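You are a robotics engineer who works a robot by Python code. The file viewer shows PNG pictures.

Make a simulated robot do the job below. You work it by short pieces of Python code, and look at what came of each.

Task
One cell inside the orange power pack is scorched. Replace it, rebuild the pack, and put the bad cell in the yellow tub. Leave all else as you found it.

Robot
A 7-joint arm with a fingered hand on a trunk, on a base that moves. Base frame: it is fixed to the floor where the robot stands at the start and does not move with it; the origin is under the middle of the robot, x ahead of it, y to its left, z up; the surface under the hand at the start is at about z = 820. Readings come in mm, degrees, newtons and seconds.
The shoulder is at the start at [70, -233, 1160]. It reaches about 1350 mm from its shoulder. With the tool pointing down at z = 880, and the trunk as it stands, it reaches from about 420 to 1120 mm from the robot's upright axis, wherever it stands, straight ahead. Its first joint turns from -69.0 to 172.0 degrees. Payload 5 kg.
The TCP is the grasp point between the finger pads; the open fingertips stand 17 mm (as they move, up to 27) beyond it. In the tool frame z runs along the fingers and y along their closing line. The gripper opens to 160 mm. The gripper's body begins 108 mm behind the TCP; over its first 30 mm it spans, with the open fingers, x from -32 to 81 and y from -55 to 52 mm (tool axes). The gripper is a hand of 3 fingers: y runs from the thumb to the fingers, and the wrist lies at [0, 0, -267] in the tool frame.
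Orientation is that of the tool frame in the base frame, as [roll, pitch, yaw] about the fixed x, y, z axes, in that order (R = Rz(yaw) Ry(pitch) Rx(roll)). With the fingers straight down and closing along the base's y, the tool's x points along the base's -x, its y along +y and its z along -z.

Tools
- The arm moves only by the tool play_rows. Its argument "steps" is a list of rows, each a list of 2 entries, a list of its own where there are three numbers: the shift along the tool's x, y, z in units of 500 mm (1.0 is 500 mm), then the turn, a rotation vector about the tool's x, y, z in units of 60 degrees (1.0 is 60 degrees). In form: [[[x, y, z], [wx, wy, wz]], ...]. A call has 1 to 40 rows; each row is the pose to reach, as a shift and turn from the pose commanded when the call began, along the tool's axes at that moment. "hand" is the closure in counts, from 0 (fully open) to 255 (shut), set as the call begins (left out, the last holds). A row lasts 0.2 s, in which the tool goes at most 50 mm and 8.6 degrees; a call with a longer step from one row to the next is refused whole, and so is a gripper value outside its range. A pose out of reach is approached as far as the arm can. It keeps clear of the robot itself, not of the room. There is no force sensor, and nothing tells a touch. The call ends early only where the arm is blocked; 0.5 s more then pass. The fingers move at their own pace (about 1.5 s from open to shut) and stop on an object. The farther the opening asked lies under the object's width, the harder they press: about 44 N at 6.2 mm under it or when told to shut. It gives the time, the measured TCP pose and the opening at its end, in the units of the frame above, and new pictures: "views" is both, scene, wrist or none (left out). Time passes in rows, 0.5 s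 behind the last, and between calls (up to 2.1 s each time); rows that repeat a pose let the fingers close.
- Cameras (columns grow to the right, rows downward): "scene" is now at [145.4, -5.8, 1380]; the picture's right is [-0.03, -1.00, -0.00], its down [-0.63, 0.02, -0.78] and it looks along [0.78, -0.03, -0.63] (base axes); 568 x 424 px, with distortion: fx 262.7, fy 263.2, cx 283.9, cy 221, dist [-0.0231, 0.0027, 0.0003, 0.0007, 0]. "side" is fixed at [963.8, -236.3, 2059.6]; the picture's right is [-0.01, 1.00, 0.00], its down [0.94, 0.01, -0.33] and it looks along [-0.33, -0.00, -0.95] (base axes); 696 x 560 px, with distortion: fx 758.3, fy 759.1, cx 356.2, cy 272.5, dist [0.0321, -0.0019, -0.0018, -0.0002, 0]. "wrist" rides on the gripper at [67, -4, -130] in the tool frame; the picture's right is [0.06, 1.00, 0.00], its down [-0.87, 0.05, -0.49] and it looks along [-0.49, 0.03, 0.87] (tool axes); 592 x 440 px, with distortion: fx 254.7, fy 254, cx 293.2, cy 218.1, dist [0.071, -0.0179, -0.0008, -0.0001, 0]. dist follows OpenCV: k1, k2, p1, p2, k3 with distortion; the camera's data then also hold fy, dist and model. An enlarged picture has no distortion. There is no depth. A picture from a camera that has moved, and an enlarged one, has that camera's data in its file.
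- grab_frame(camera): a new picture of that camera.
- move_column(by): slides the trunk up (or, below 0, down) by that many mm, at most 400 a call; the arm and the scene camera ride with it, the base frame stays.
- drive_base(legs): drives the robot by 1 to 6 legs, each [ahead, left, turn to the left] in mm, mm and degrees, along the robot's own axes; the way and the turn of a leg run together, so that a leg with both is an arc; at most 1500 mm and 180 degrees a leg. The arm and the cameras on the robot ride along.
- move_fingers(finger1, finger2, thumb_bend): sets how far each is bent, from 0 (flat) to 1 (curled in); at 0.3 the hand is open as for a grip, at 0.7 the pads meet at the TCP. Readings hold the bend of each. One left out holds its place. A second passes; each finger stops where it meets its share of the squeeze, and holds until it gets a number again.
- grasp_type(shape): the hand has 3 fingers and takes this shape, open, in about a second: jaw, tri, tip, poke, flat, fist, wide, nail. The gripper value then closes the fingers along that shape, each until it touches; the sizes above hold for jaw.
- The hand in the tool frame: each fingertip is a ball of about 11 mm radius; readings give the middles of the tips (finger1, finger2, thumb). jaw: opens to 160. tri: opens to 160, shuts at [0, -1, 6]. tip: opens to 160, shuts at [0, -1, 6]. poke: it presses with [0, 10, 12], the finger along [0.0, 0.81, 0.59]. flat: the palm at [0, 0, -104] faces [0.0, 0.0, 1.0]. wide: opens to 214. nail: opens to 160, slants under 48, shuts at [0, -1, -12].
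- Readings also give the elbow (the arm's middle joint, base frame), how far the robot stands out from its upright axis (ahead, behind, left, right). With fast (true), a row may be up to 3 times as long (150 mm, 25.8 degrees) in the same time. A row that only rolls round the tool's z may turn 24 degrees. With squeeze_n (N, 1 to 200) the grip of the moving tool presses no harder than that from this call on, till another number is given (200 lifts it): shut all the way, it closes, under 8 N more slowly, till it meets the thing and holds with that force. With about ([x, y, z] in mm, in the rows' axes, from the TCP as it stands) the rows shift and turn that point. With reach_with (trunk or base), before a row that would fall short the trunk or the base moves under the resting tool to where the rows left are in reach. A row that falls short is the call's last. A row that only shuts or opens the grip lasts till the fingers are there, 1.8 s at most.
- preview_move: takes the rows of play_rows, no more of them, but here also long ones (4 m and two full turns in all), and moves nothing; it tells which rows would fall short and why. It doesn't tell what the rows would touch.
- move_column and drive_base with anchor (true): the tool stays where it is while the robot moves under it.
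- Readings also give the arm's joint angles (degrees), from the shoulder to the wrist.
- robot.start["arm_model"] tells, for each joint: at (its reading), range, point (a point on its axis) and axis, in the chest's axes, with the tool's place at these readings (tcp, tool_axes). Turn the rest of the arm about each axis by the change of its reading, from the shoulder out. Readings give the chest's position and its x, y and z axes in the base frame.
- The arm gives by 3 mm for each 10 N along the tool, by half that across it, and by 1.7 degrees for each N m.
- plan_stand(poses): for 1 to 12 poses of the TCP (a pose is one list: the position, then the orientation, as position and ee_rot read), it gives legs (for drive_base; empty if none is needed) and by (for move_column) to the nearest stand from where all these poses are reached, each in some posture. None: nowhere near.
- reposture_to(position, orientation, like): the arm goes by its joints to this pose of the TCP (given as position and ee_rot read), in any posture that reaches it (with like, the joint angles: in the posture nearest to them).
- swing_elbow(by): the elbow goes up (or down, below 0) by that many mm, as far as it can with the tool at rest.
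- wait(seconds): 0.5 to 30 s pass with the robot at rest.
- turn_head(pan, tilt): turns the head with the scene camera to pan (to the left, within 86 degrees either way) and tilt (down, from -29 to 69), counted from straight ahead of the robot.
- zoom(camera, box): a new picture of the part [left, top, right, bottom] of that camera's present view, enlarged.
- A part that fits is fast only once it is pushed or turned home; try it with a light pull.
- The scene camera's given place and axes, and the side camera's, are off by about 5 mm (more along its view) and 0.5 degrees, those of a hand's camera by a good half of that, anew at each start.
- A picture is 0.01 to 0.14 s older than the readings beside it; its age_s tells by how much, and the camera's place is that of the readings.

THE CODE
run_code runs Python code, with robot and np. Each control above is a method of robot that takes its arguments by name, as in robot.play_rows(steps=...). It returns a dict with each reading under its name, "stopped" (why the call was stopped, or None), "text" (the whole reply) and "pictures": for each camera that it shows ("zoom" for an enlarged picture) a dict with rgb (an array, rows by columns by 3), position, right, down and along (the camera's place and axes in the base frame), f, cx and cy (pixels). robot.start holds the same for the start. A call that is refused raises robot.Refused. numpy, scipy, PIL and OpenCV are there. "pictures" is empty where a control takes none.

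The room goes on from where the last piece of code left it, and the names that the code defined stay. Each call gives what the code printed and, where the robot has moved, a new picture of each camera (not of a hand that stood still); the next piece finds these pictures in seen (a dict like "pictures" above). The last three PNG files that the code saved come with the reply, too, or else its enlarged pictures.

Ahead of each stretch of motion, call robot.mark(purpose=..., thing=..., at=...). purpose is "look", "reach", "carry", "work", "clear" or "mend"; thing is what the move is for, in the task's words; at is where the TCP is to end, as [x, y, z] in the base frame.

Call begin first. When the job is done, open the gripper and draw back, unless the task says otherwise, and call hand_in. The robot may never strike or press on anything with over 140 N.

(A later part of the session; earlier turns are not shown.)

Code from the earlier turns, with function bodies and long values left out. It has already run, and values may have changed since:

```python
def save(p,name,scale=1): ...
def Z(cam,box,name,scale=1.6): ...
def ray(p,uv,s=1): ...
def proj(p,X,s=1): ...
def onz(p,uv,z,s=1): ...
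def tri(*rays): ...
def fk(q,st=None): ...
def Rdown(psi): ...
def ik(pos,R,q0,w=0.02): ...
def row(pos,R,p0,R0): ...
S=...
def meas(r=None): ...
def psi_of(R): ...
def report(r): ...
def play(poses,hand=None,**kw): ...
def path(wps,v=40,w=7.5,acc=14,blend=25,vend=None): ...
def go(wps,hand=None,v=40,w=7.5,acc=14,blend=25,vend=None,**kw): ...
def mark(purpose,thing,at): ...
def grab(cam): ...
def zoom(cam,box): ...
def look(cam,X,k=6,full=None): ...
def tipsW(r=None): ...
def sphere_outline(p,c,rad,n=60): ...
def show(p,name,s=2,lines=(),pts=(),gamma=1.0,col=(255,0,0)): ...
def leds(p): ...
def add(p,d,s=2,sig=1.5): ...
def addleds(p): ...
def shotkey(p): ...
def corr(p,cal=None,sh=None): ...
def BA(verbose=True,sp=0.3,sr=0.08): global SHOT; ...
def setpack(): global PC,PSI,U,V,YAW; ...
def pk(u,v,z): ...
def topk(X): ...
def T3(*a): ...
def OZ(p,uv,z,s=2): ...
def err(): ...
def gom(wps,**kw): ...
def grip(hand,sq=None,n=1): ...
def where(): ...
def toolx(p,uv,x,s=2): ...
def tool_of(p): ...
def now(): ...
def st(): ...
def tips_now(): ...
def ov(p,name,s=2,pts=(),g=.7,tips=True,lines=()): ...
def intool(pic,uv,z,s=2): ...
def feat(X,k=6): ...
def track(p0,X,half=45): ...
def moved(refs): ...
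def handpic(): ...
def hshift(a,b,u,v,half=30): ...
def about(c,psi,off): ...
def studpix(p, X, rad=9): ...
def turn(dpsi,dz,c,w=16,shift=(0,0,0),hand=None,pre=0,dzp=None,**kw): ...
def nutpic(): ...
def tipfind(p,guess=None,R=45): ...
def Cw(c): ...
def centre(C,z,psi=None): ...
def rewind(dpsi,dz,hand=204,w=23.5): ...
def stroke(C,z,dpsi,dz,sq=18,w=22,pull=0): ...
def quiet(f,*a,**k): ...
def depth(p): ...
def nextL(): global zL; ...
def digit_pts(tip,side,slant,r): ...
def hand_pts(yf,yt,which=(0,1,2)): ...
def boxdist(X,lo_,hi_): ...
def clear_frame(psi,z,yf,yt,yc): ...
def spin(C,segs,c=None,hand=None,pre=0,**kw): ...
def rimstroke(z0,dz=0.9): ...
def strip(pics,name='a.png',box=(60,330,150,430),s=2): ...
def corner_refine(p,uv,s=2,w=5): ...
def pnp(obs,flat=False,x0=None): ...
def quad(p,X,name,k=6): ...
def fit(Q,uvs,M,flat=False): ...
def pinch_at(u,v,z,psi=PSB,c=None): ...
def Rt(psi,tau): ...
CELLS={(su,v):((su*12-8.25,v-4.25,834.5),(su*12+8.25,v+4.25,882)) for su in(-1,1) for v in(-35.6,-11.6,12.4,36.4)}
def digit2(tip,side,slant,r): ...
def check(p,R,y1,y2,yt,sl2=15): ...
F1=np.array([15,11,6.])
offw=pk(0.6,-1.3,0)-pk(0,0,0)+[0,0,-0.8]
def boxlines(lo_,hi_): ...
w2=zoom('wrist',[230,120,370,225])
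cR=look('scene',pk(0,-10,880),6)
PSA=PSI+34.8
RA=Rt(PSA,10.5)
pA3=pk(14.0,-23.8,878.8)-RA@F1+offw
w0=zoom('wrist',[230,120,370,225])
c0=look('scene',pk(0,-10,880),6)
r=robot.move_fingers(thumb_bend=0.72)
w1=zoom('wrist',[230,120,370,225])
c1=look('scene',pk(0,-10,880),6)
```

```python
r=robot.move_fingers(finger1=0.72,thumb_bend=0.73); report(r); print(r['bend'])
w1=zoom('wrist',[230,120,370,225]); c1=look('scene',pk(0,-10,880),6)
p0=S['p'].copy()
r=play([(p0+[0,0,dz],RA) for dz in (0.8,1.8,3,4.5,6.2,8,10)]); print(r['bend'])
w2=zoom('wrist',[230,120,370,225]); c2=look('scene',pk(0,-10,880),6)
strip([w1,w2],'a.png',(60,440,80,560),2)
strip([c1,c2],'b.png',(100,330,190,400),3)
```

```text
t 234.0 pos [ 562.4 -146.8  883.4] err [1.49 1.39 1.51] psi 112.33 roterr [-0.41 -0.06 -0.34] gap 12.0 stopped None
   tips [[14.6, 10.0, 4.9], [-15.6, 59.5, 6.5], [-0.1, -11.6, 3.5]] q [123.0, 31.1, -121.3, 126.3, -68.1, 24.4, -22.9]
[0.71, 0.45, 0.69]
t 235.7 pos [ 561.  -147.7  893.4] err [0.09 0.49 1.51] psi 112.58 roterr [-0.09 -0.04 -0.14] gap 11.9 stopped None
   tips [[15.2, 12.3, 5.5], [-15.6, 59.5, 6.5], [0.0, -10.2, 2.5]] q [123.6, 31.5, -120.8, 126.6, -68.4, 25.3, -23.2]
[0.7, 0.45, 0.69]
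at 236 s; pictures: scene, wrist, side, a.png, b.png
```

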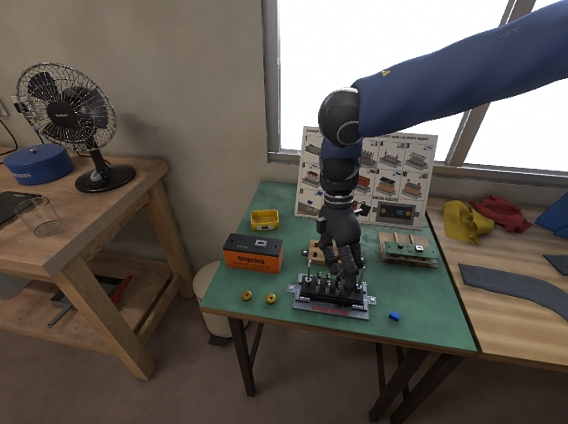

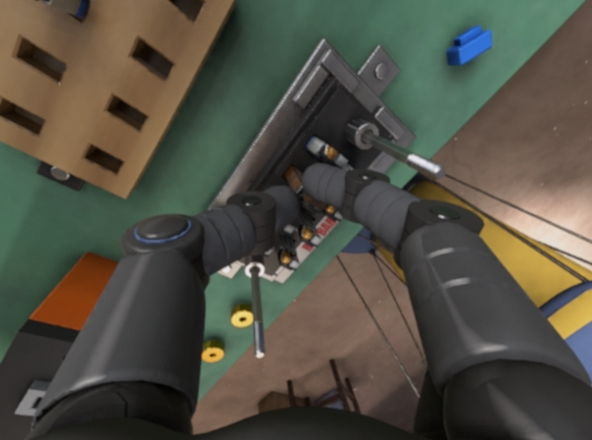

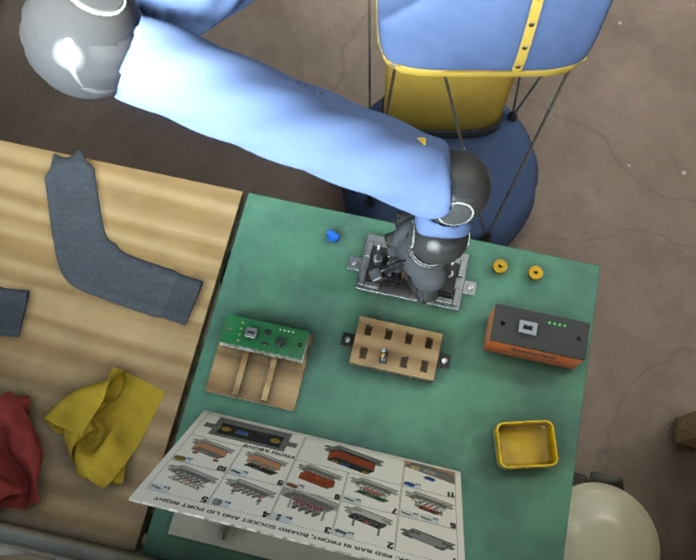

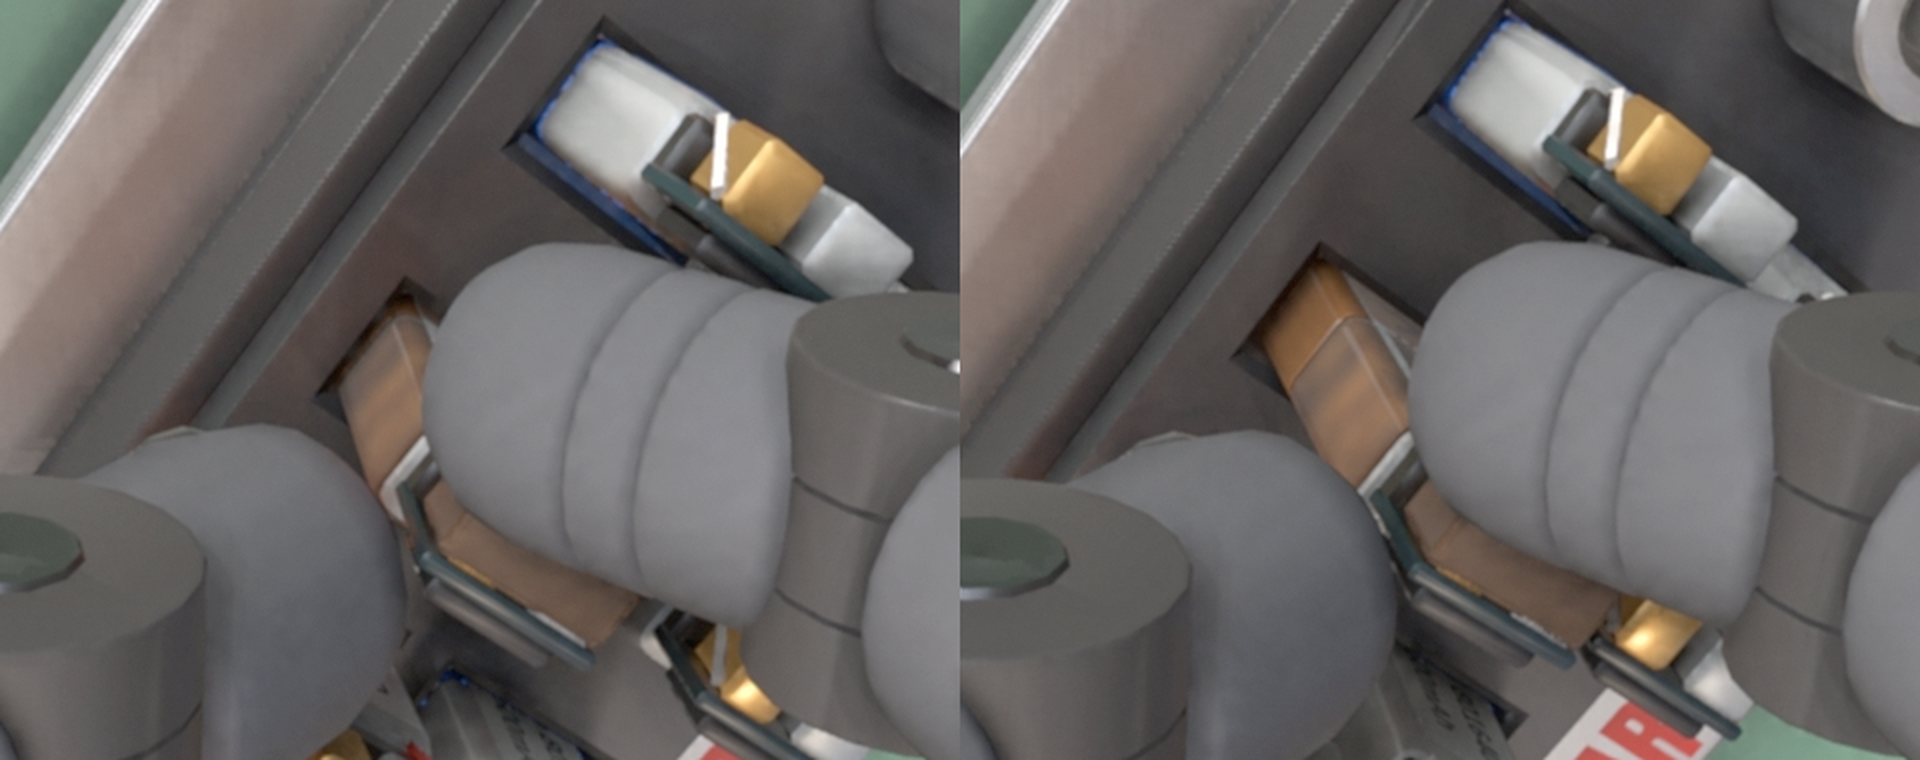

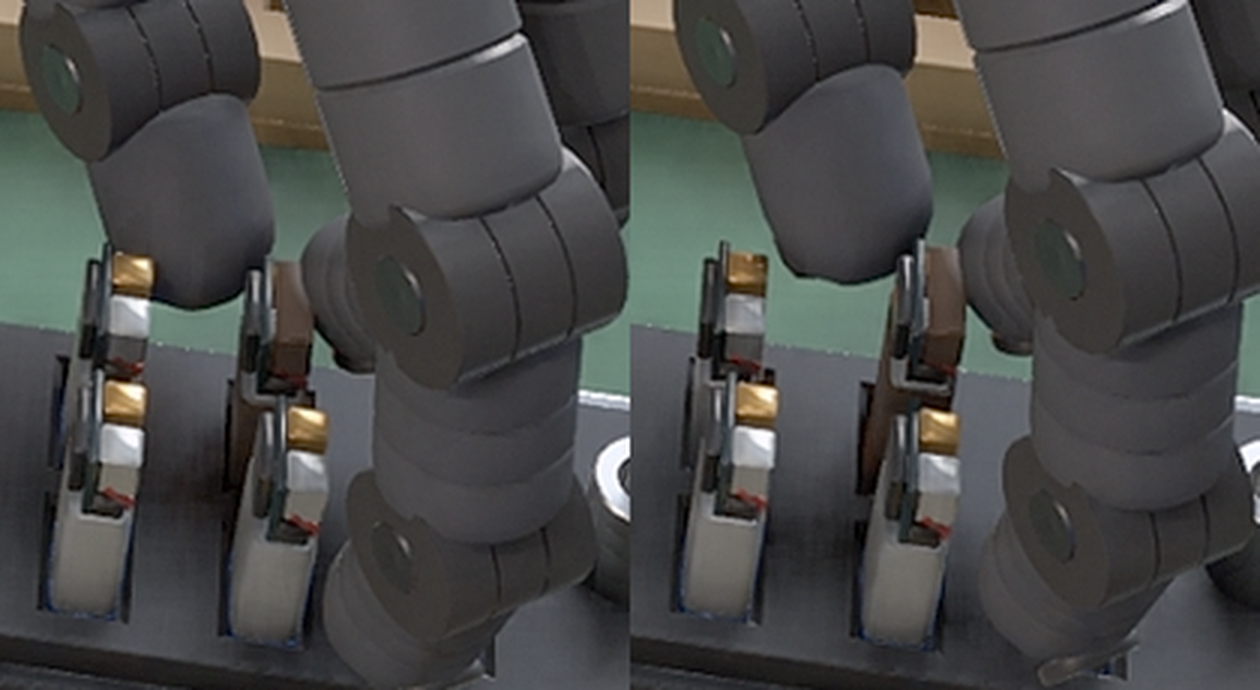

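```python
p0=S['p'].copy()
mark('carry','scorched cell',p0+[0,0,22])
r=go([(p0+[0,0,22],RA)],v=4,acc=2); print(r['bend'])
w3=zoom('wrist',[230,120,370,225]); c3=look('scene',pk(0,-10,880),6); s3=look('side',pk(10,-10,880),6)
strip([w2,w3],'a.png',(60,440,80,560),2)
show(c3,'b.png',2,gamma=.7); show(s3,'c.png',1.5,gamma=.7)
```

```text
t 237.4 pos [ 558.9 -146.5  912.9] err [-2.01  1.69 -0.99] psi 112.58 roterr [-0.09 -0.04 -0.14] gap 8.8 stopped None
   tips [[15.3, 10.2, 5.4], [-15.6, 59.5, 6.5], [-0.3, -8.7, 1.8]] q [125.5, 31.6, -120.4, 126.5, -68.9, 27.5, -23.4]
[0.7, 0.45, 0.71]
at 237 s; pictures: scene, wrist, side, a.png, b.png, c.png
```

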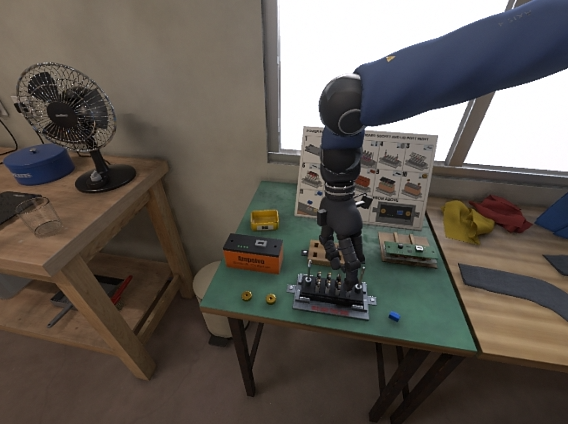

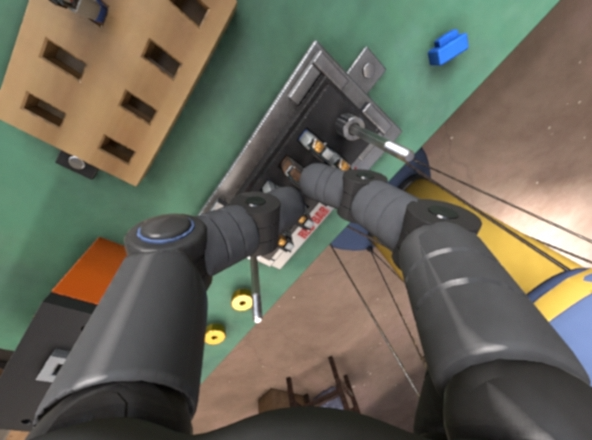

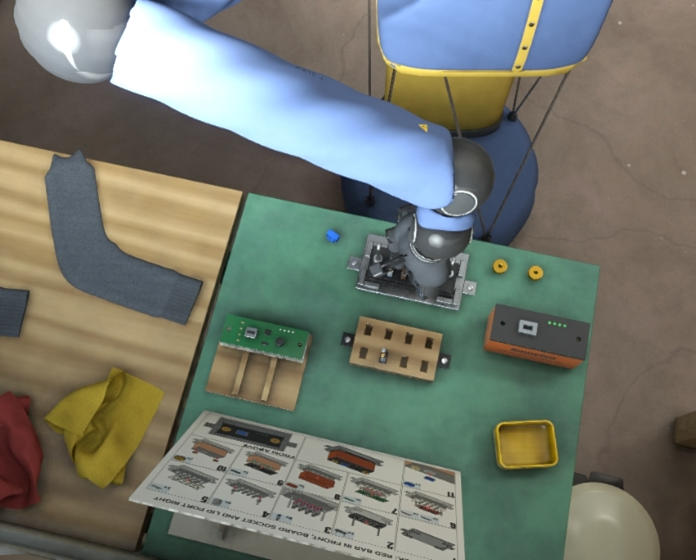

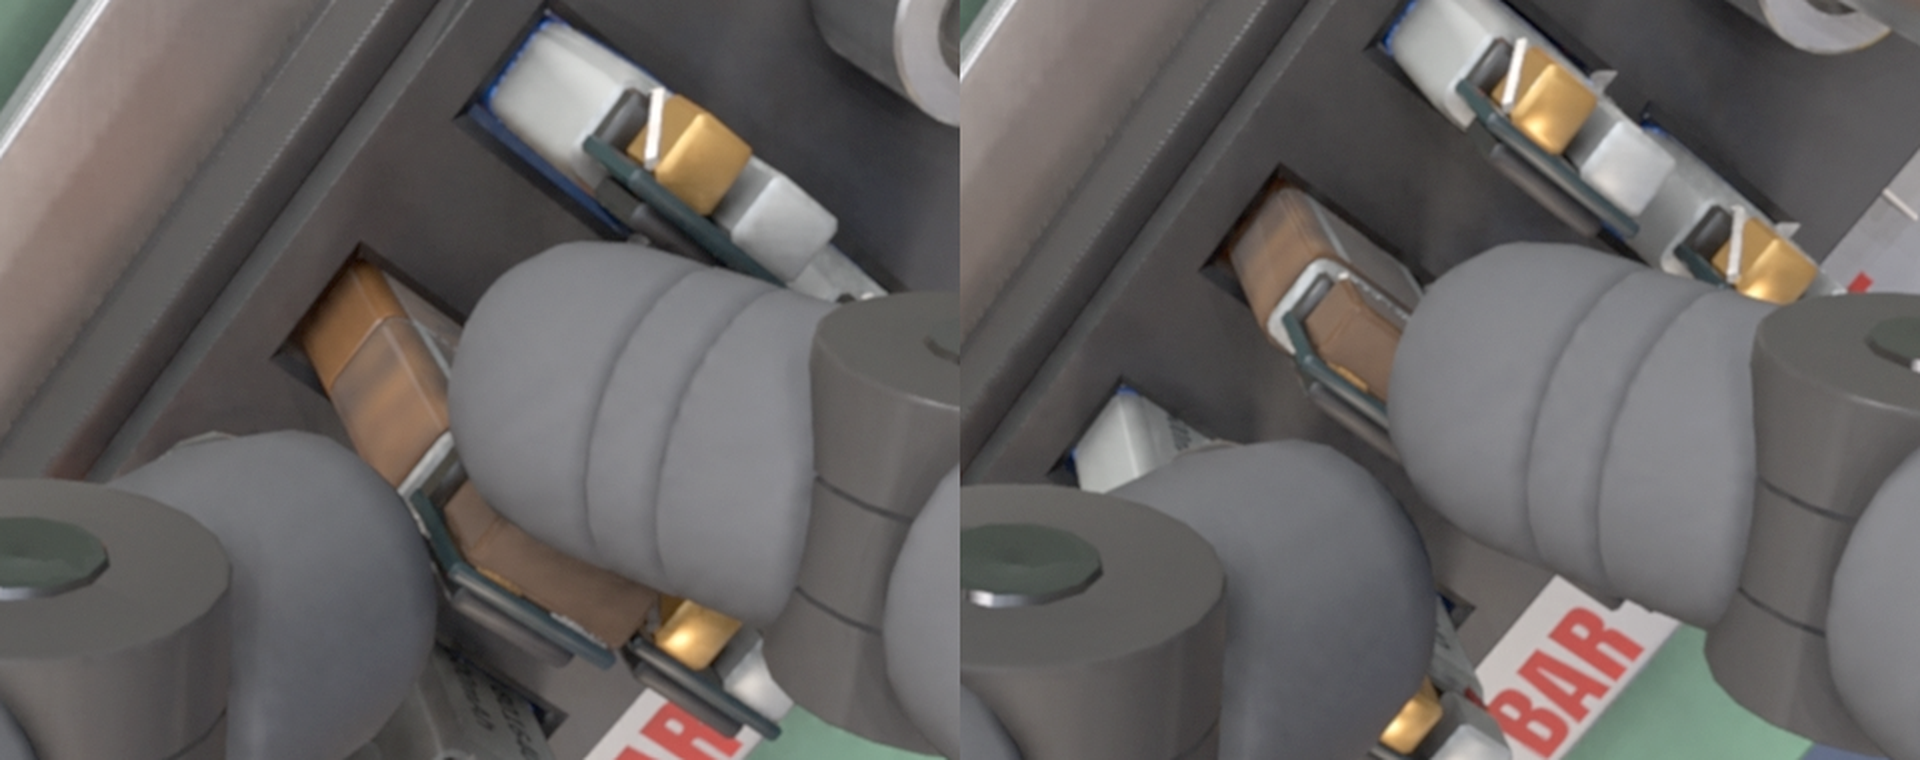

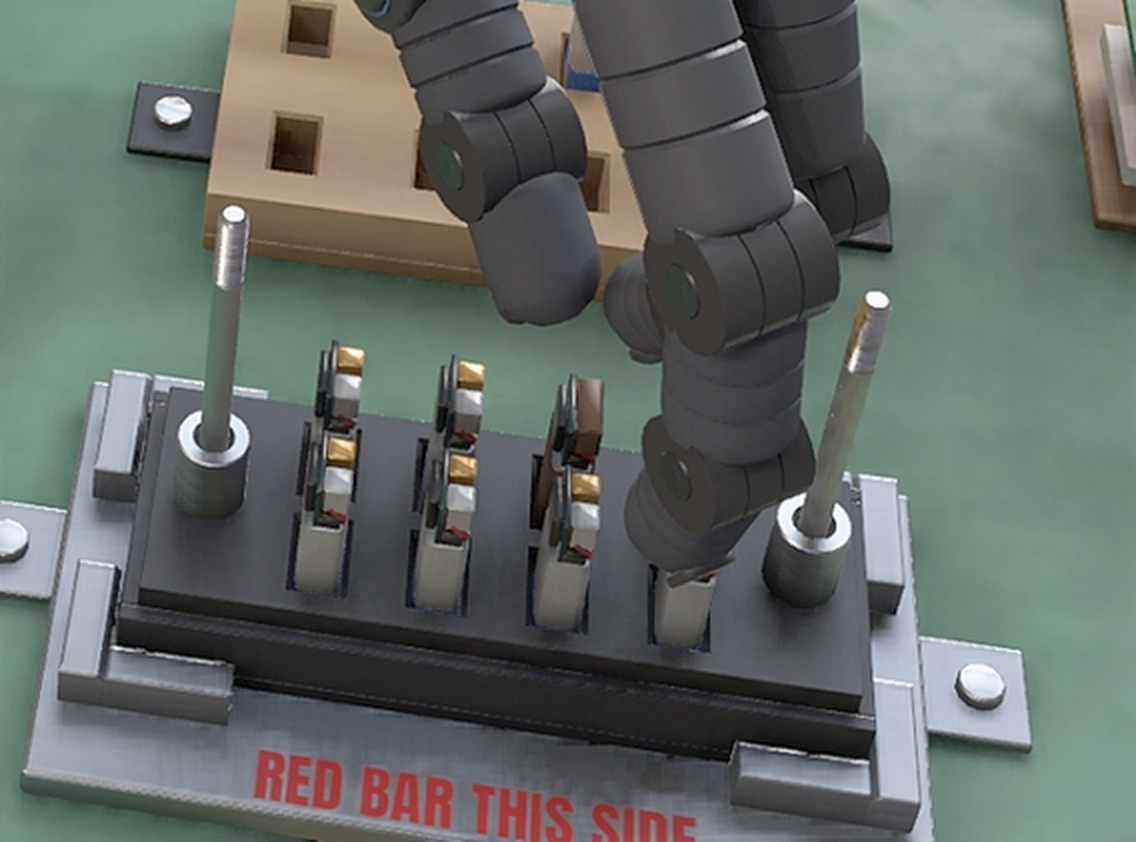

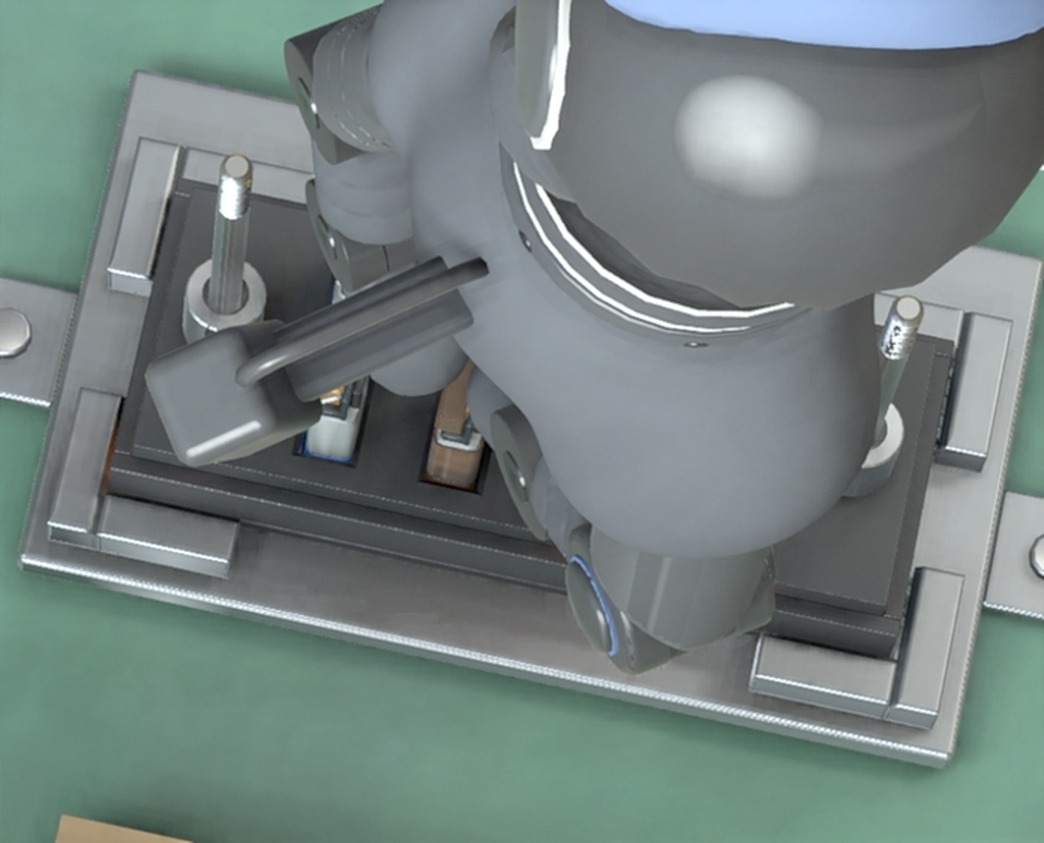

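```python
import itertools
w=zoom('wrist',[200,60,480,270]); ov(w,'a.png',2)
def sph(tip,side,slant,r):
    d=digit_pts(tip,side,slant,r); ax=(d[0][0]-d[1][0])/5
    d+= [(d[0][0]-ax*s,r) for s in (1.5,3,7.5)]
    return np.array([c for c,_ in d]),np.array([q for _,q in d])
def Rpk(dpsi,tau):  # orientation in pack axes
    M=np.array([U,V,[0,0,1.]]); return M@Rt(PSI+dpsi,tau)
LE=np.array([(a,b,0) for a in np.linspace(-2,2,9) for b in np.linspace(-2.2,2.2,9)])
def clr(C,rad,cu,cv,T,le=LE):
    X=C[None]-le[:,None]-np.array([cu,cv,0]); d=np.stack([np.maximum(abs(X[...,0])-8.25,0),np.maximum(abs(X[...,1])-4.25,0),np.maximum(X[...,2]-T,0)],-1)
    return (np.linalg.norm(d,axis=-1)-rad).min(1)
def deepest(u1,v1,dpsi,tau,b2=0,T=881,rf=9.8,rt=10.8):
    R=Rpk(dpsi,tau); c1,r1=sph((15,11,6),1,46,rf); c2,r2=sph((-15,11+b2,6),1,46,rf); C=np.vstack([c1,c2])@R.T; rad=np.r_[r1,r2]
    for z in np.arange(T-3,T+9,.25):
        p=np.array([u1,v1,z])-R@F1
        m={k:clr(C+p,rad,k[0]*12,k[1],T).max() for k in CELLS if k[1]<20}
        if min(m.values())>=-0.05: break
        lim=min(m,key=m.get)
    return z-T,(lim if z>T-3 else None)
for dpsi in (26,29,32,35,38):
    best=sorted([(deepest(u1,v1,dpsi,12)[0],u1,v1) for u1 in np.arange(12,19.1,1) for v1 in np.arange(-25,-22.4,.5)])[:5]
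    print(dpsi,[tuple(float(x) for x in b) for b in best],deepest(best[0][1],best[0][2],dpsi,12))
```

```text
26 [(3.25, 13.0, -24.0), (3.75, 12.0, -24.5), (3.75, 13.0, -24.5), (3.75, 14.0, -24.5), (4.25, 13.0, -23.5)] (np.float64(3.25), (-1, 12.4))
29 [(2.25, 14.0, -24.0), (2.25, 15.0, -24.0), (3.25, 14.0, -23.5), (3.25, 15.0, -23.5), (3.5, 13.0, -24.0)] (np.float64(2.25), (1, -35.6))
32 [(1.0, 15.0, -23.5), (2.25, 14.0, -24.0), (2.25, 15.0, -24.0), (3.0, 13.0, -24.0), (3.0, 15.0, -23.0)] (np.float64(1.0), (1, -35.6))
35 [(1.25, 15.0, -23.5), (1.75, 14.0, -23.5), (2.5, 12.0, -24.0), (2.5, 13.0, -24.0), (2.5, 14.0, -24.0)] (np.float64(1.25), (1, -35.6))
38 [(1.75, 16.0, -23.5), (2.0, 14.0, -23.5), (2.0, 15.0, -23.5), (2.25, 12.0, -23.5), (2.25, 13.0, -23.5)] (np.float64(1.75), (-1, -11.6))
at 237 s; pictures: a.png
```

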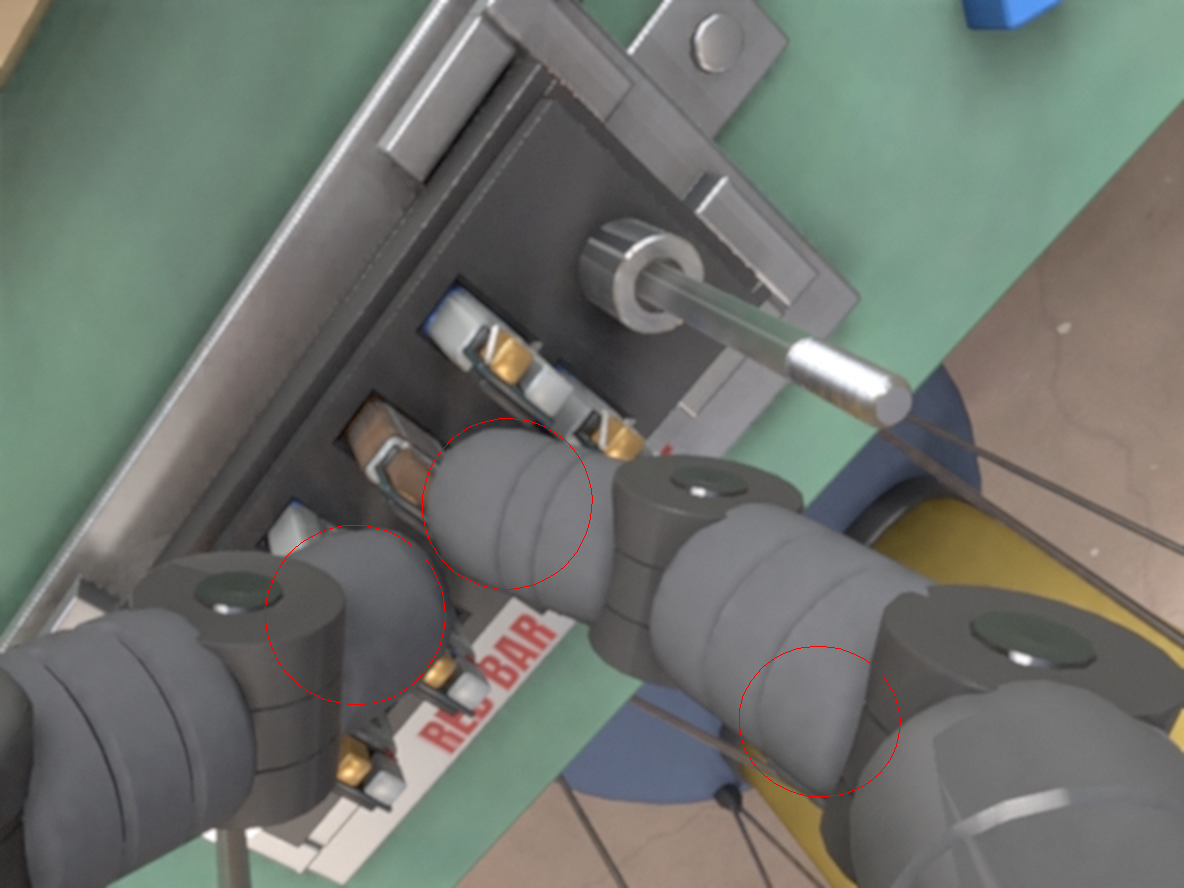

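```python
print(OZ(w,(893,406),935.6))
for uv in [(373,390),(334,440),(459,277),(417,330),(293,497)]: print(OZ(w,uv,850.5))
st()
Q=quad('scene',[pk(0,60,935.6),pk(0,-60,935.6)],'a.png'); Q2=quad('side',[pk(0,60,935.6),pk(0,-60,935.6)],'b.png')
```

```text
[ -1.28 -60.54 935.6 ]
[ 20.5  -18.16 850.5 ]
[ 20.75  -6.89 850.5 ]
[ 20.27 -42.1  850.5 ]
[ 20.62 -30.92 850.5 ]
[ 20.52   6.06 850.5 ]
settled TCP in pack [ 15.03  -5.28 913.78] cmd [ 15.82  -5.99 913.89] psi-PSI 34.66 tilt [-4.34  9.51]
at 237 s; pictures: a.png, b.png
```

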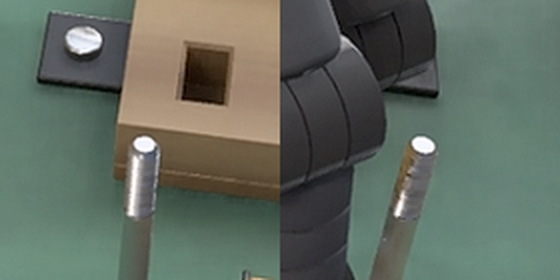

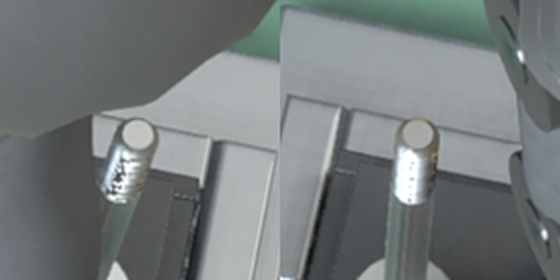

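```python
PSA=PSI+33.5; RA=Rt(PSA,12)
offw=pk(-0.2,-1.7,0)-pk(0,0,0)+[0,0,-0.8]
pA4=pk(14.8,-23.6,880.0)-RA@F1+offw
mark('mend','scorched cell',pA4)
r=go([(pA4+[0,0,22],RA)],hand=255,v=3,w=1,acc=2,squeeze_n=12); print(r['bend'])
r=robot.move_fingers(finger1=0.70,finger2=0.70,thumb_bend=0.672); report(r); print(r['bend'])
st(); print([topk(t) for t in tips_now()])
w=zoom('wrist',[200,60,480,270]); ov(w,'a.png',2)
c=look('scene',pk(0,-10,880),6); ov(c,'b.png',2)
```

```text
t 238.7 pos [ 561.  -147.1  905.3] err [-0.38  1.37  0.52] psi 111.30 roterr [ 0.15 -0.37 -0.14] gap 11.8 stopped None
   tips [[15.2, 7.0, 6.9], [-14.7, 46.2, 6.2], [-0.9, -8.2, 5.4]] q [124.5, 31.3, -120.6, 125.7, -69.0, 27.7, -22.7]
[0.71, 0.52, 0.7]
t 240.4 pos [ 561.  -146.9  905.3] err [-0.38  1.57  0.52] psi 111.30 roterr [ 0.15 -0.37 -0.14] gap 16.9 stopped None
   tips [[15.1, 9.8, 6.8], [-15.0, 23.4, 9.7], [-0.6, -18.1, 4.6]] q [124.5, 31.3, -120.6, 125.7, -69.0, 27.7, -22.7]
[0.7, 0.63, 0.67]
settled TCP in pack [ 17.    -3.58 905.69] cmd [ 16.33  -6.16 904.78] psi-PSI 33.43 tilt [-4.33 10.61]
[array([ 16.2 , -22.23, 901.01]), array([-12.  ,  -4.79, 900.78]), array([ 30.72,   6.18, 897.58])]
at 240 s; pictures: scene, wrist, side, a.png, b.png
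```

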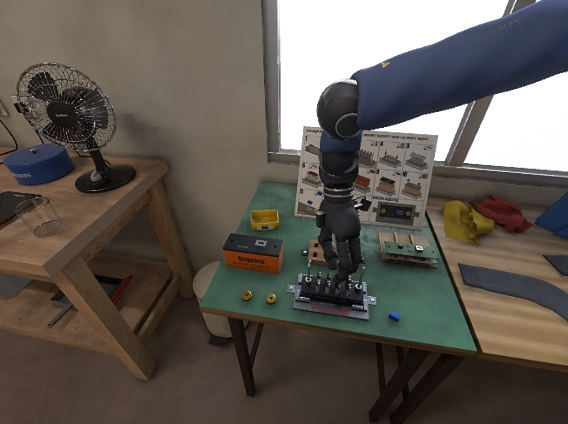

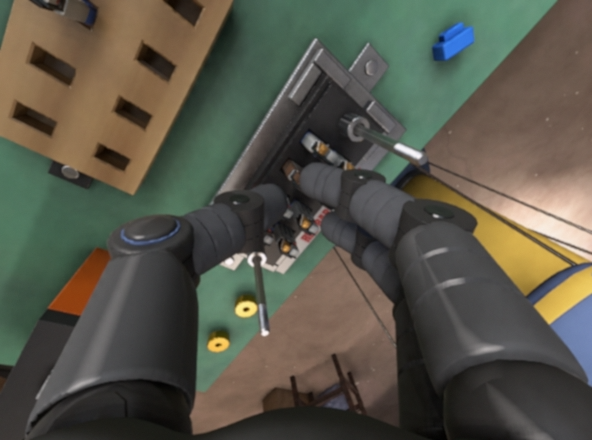

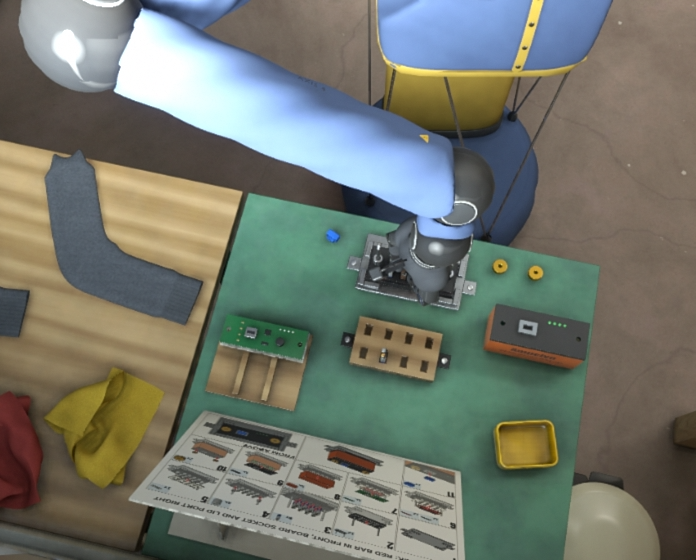

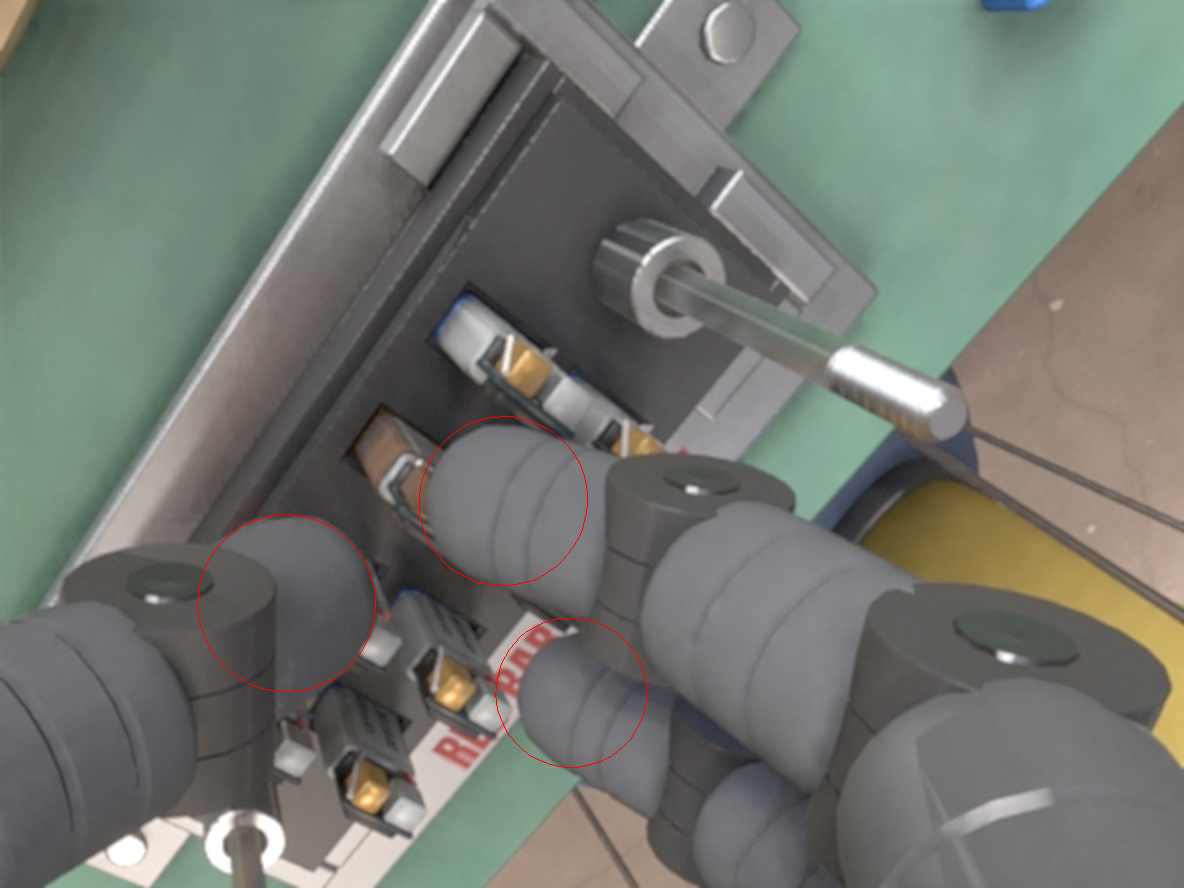

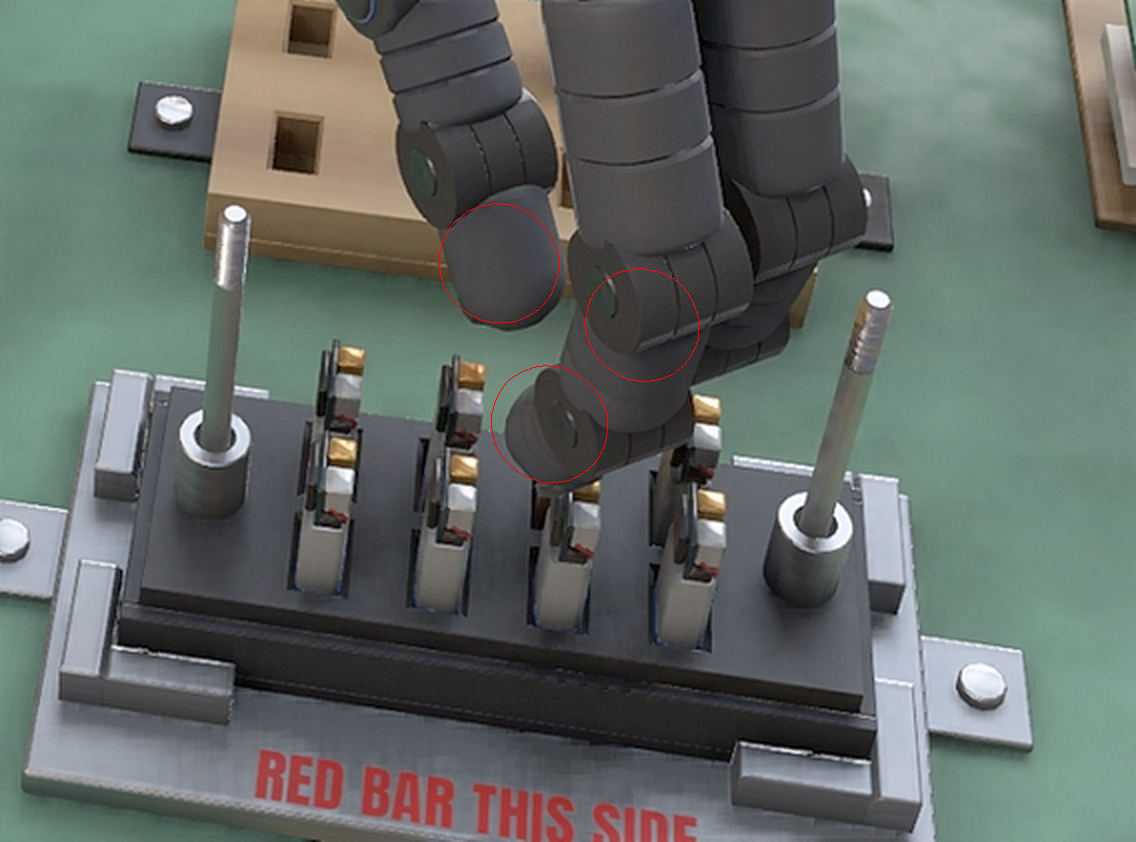

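```python
print(OZ(w,(949,418),935.6))
for uv in [(383,403),(345,456),(469,281),(429,340)]: print(OZ(w,uv,850.5))
S['last']['fingertips']=[[15,11,6],[-15,11,6],[0,-18.1,5]]
w=zoom('wrist',[200,60,480,270]); ov(w,'a.png',2)
st()
```

```text
[ -0.71 -59.82 935.6 ]
[ 20.91 -17.25 850.5 ]
[ 20.91  -6.04 850.5 ]
[ 21.12 -41.47 850.5 ]
[ 20.8  -30.15 850.5 ]
settled TCP in pack [ 17.    -3.58 905.69] cmd [ 16.33  -6.16 904.78] psi-PSI 33.43 tilt [-4.33 10.61]
at 240 s; pictures: a.png
```

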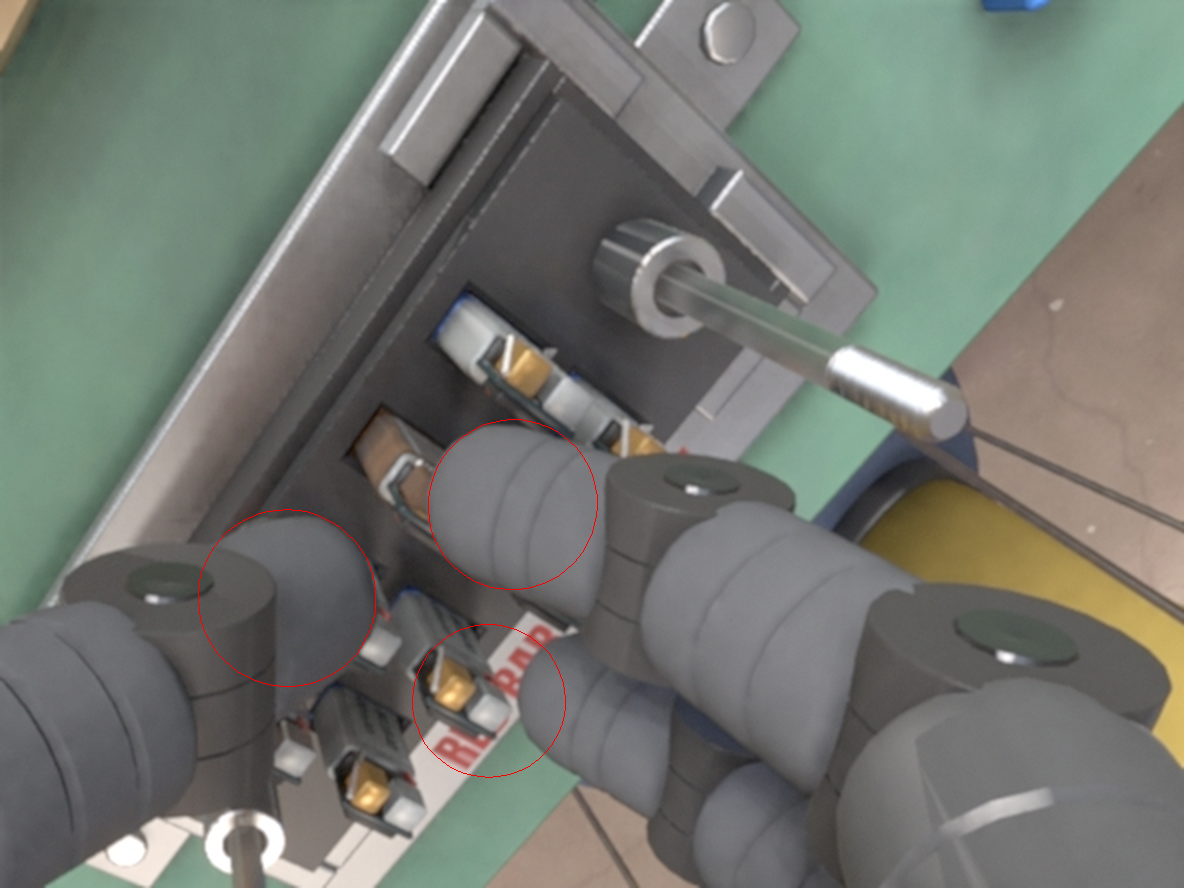

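```python
offw=pk(-1.3,-2.4,0)-pk(0,0,0)+[0,0,-0.8]
pA4=pk(14.8,-23.6,880.0)-RA@F1+offw
p0=S['p'].copy(); p1=pA4+[0,0,20]
r=play([(p0+(p1-p0)*a,RA) for a in (.3,.65,1)],squeeze_n=5); print(r['bend'])
if r['fingertips'][1][1]<12.5:
    r=go([(pA4,RA)],v=4,acc=3); print(r['bend'])
st(); print([topk(t) for t in tips_now()])
w0=zoom('wrist',[220,120,380,240]); ov(w0,'a.png',2,tips=False)
c0=look('scene',pk(0,-10,880),6); ov(c0,'b.png',2,tips=False)
```

```text
t 241.4 pos [ 560.5 -147.2  902.9] err [0.34 1.72 0.12] psi 111.30 roterr [ 0.15 -0.37 -0.14] gap 16.8 stopped None
   tips [[15.1, 9.8, 6.8], [-14.7, 12.8, 7.3], [-0.6, -18.1, 4.6]] q [124.4, 31.4, -120.7, 125.9, -68.9, 27.5, -22.6]
[0.7, 0.69, 0.67]
settled TCP in pack [ 16.11  -5.72 902.13] cmd [ 15.23  -6.86 902.78] psi-PSI 33.42 tilt [-4.34 10.67]
[array([ 15.29, -24.38, 897.47]), array([ -3.67,  -1.19, 897.5 ]), array([ 29.82,   4.03, 894.01])]
at 241 s; pictures: scene, wrist, side, a.png, b.png
```

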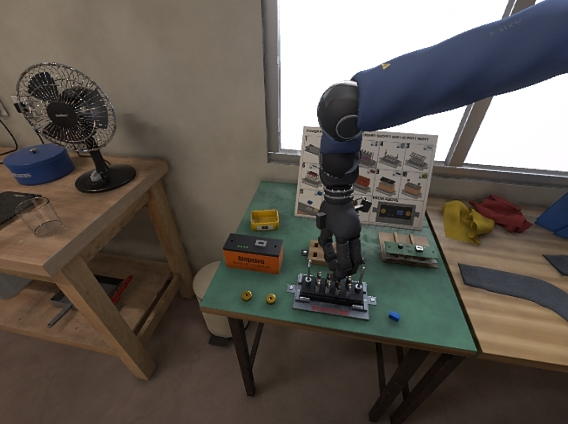

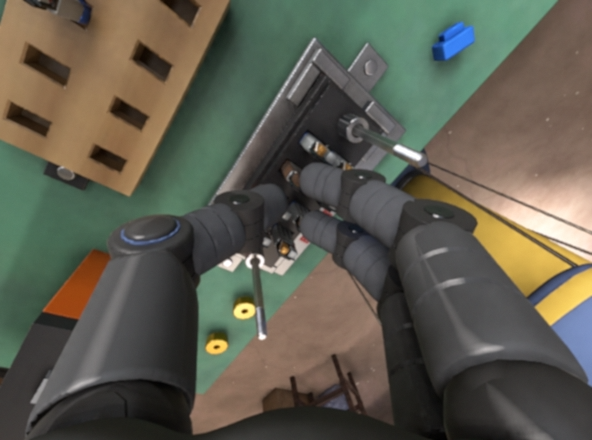

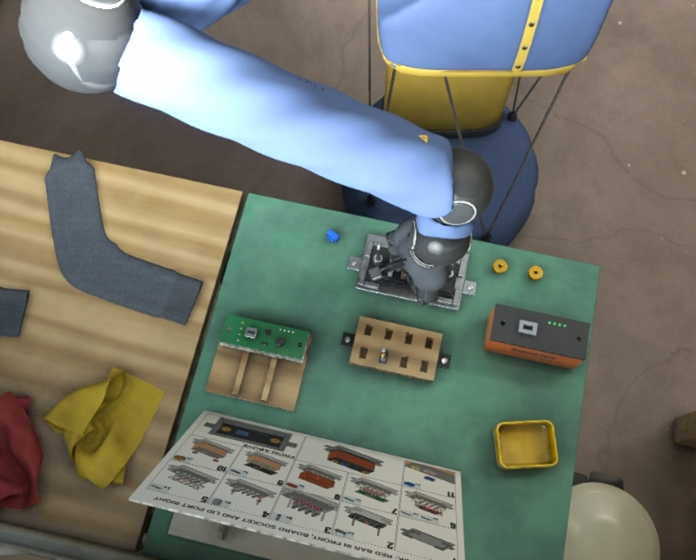

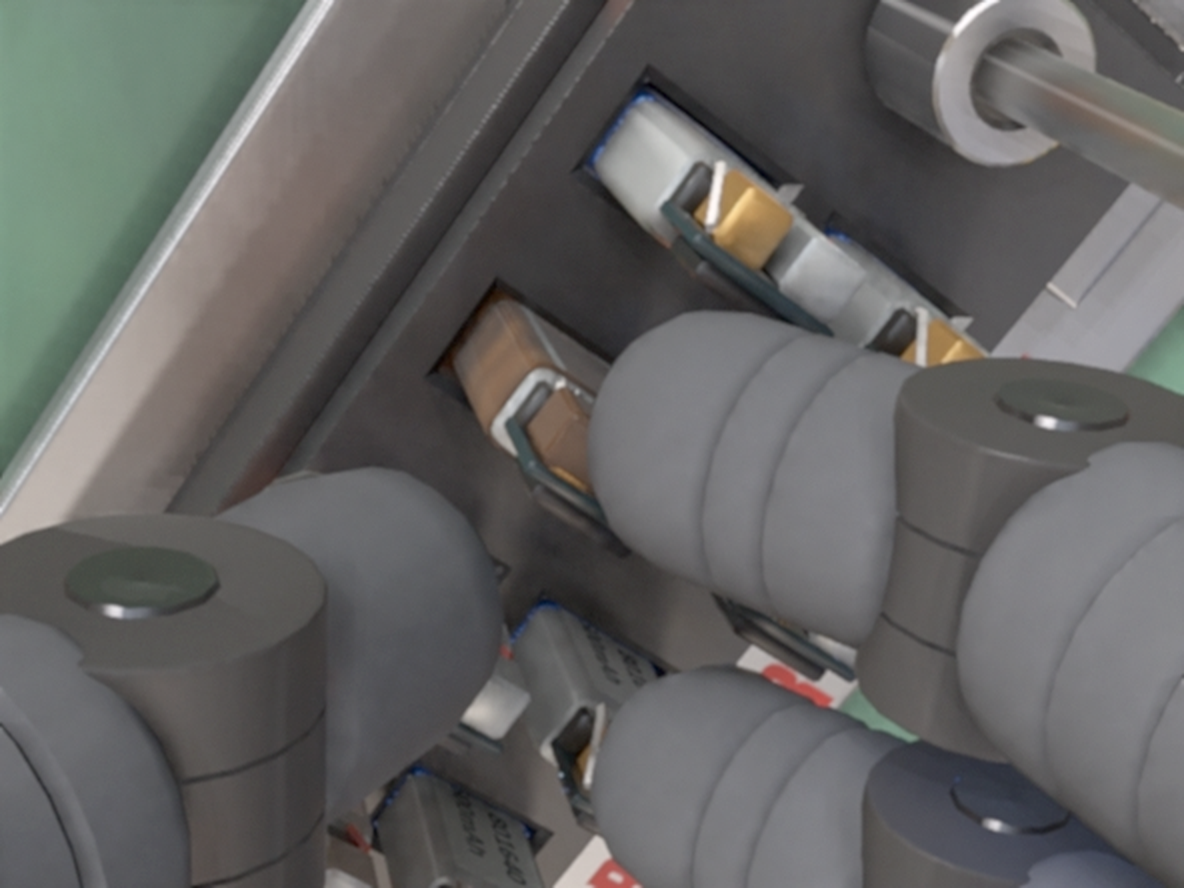

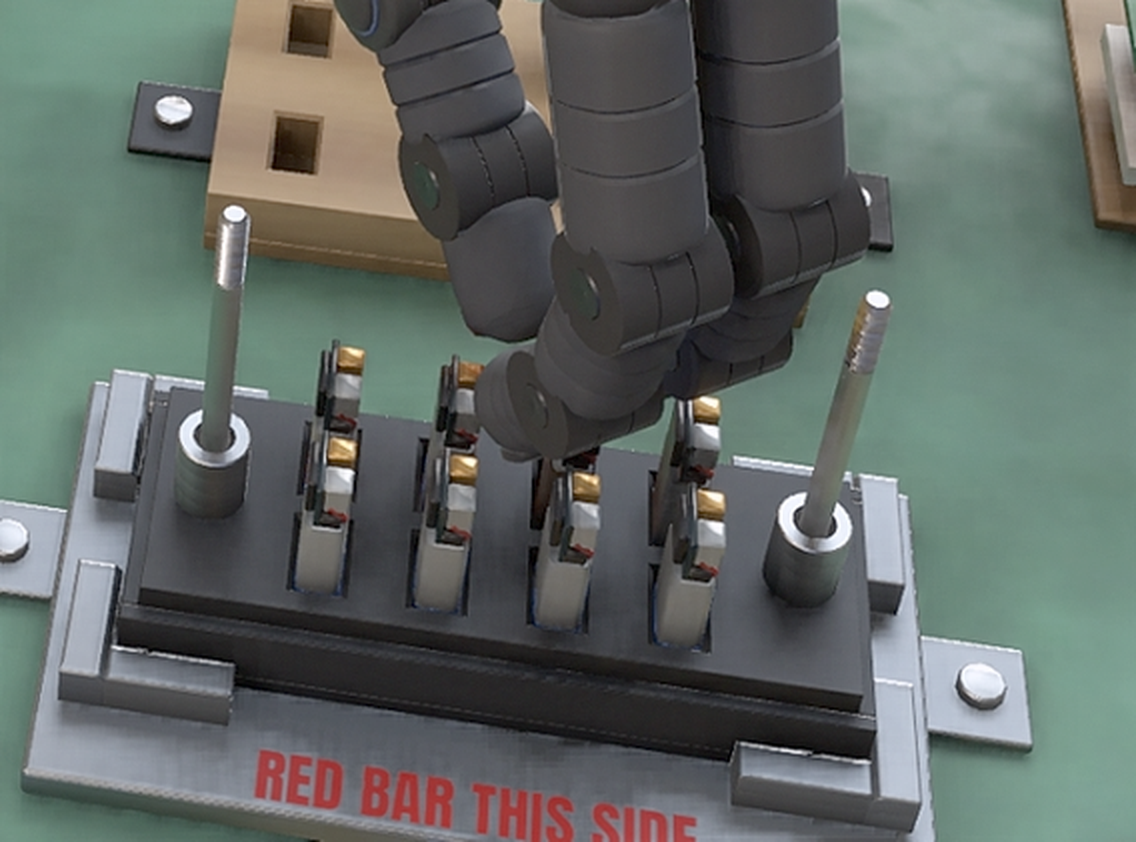

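```python
F=np.array([OZ(w0,uv,850.5) for uv in [(497,278),(426,376),(649,64),(571,172)]]); print(F)
d=F.mean(0)[:2]-[21.6,-23.5]; print('pack off',d,'finger1 rel',topk(tips_now()[0])[:2]-d)
r=go([(pA4,RA)],v=4,acc=3); print(r['bend'])
st(); print([topk(t) for t in tips_now()])
w0=zoom('wrist',[220,120,380,240]); ov(w0,'a.png',2,tips=False)
c0=look('scene',pk(0,-10,880),6); ov(c0,'b.png',2,tips=False)
```

```text
[[ 21.93 -18.61 850.5 ]
 [ 22.01  -6.78 850.5 ]
 [ 22.   -42.8  850.5 ]
 [ 22.07 -30.76 850.5 ]]
pack off [ 0.4  -1.24] finger1 rel [ 14.89 -23.14]
t 243.1 pos [ 560.4 -147.4  885.7] err [0.24 1.52 2.92] psi 111.28 roterr [ 0.02 -0.32 -0.14] gap 16.8 stopped None
   tips [[14.8, 10.4, 6.8], [-15.8, 11.3, 5.4], [-0.6, -18.1, 4.6]] q [122.8, 31.2, -121.1, 125.6, -68.6, 25.9, -22.6]
[0.7, 0.7, 0.67]
settled TCP in pack [ 16.51  -4.91 886.08] cmd [ 15.23  -6.86 882.78] psi-PSI 33.37 tilt [-4.39 10.89]
[array([ 15.01, -23.64, 881.57]), array([ -2.33,   1.58, 883.05]), array([ 30.21,   4.82, 877.89])]
at 243 s; pictures: scene, wrist, side, a.png, b.png
```

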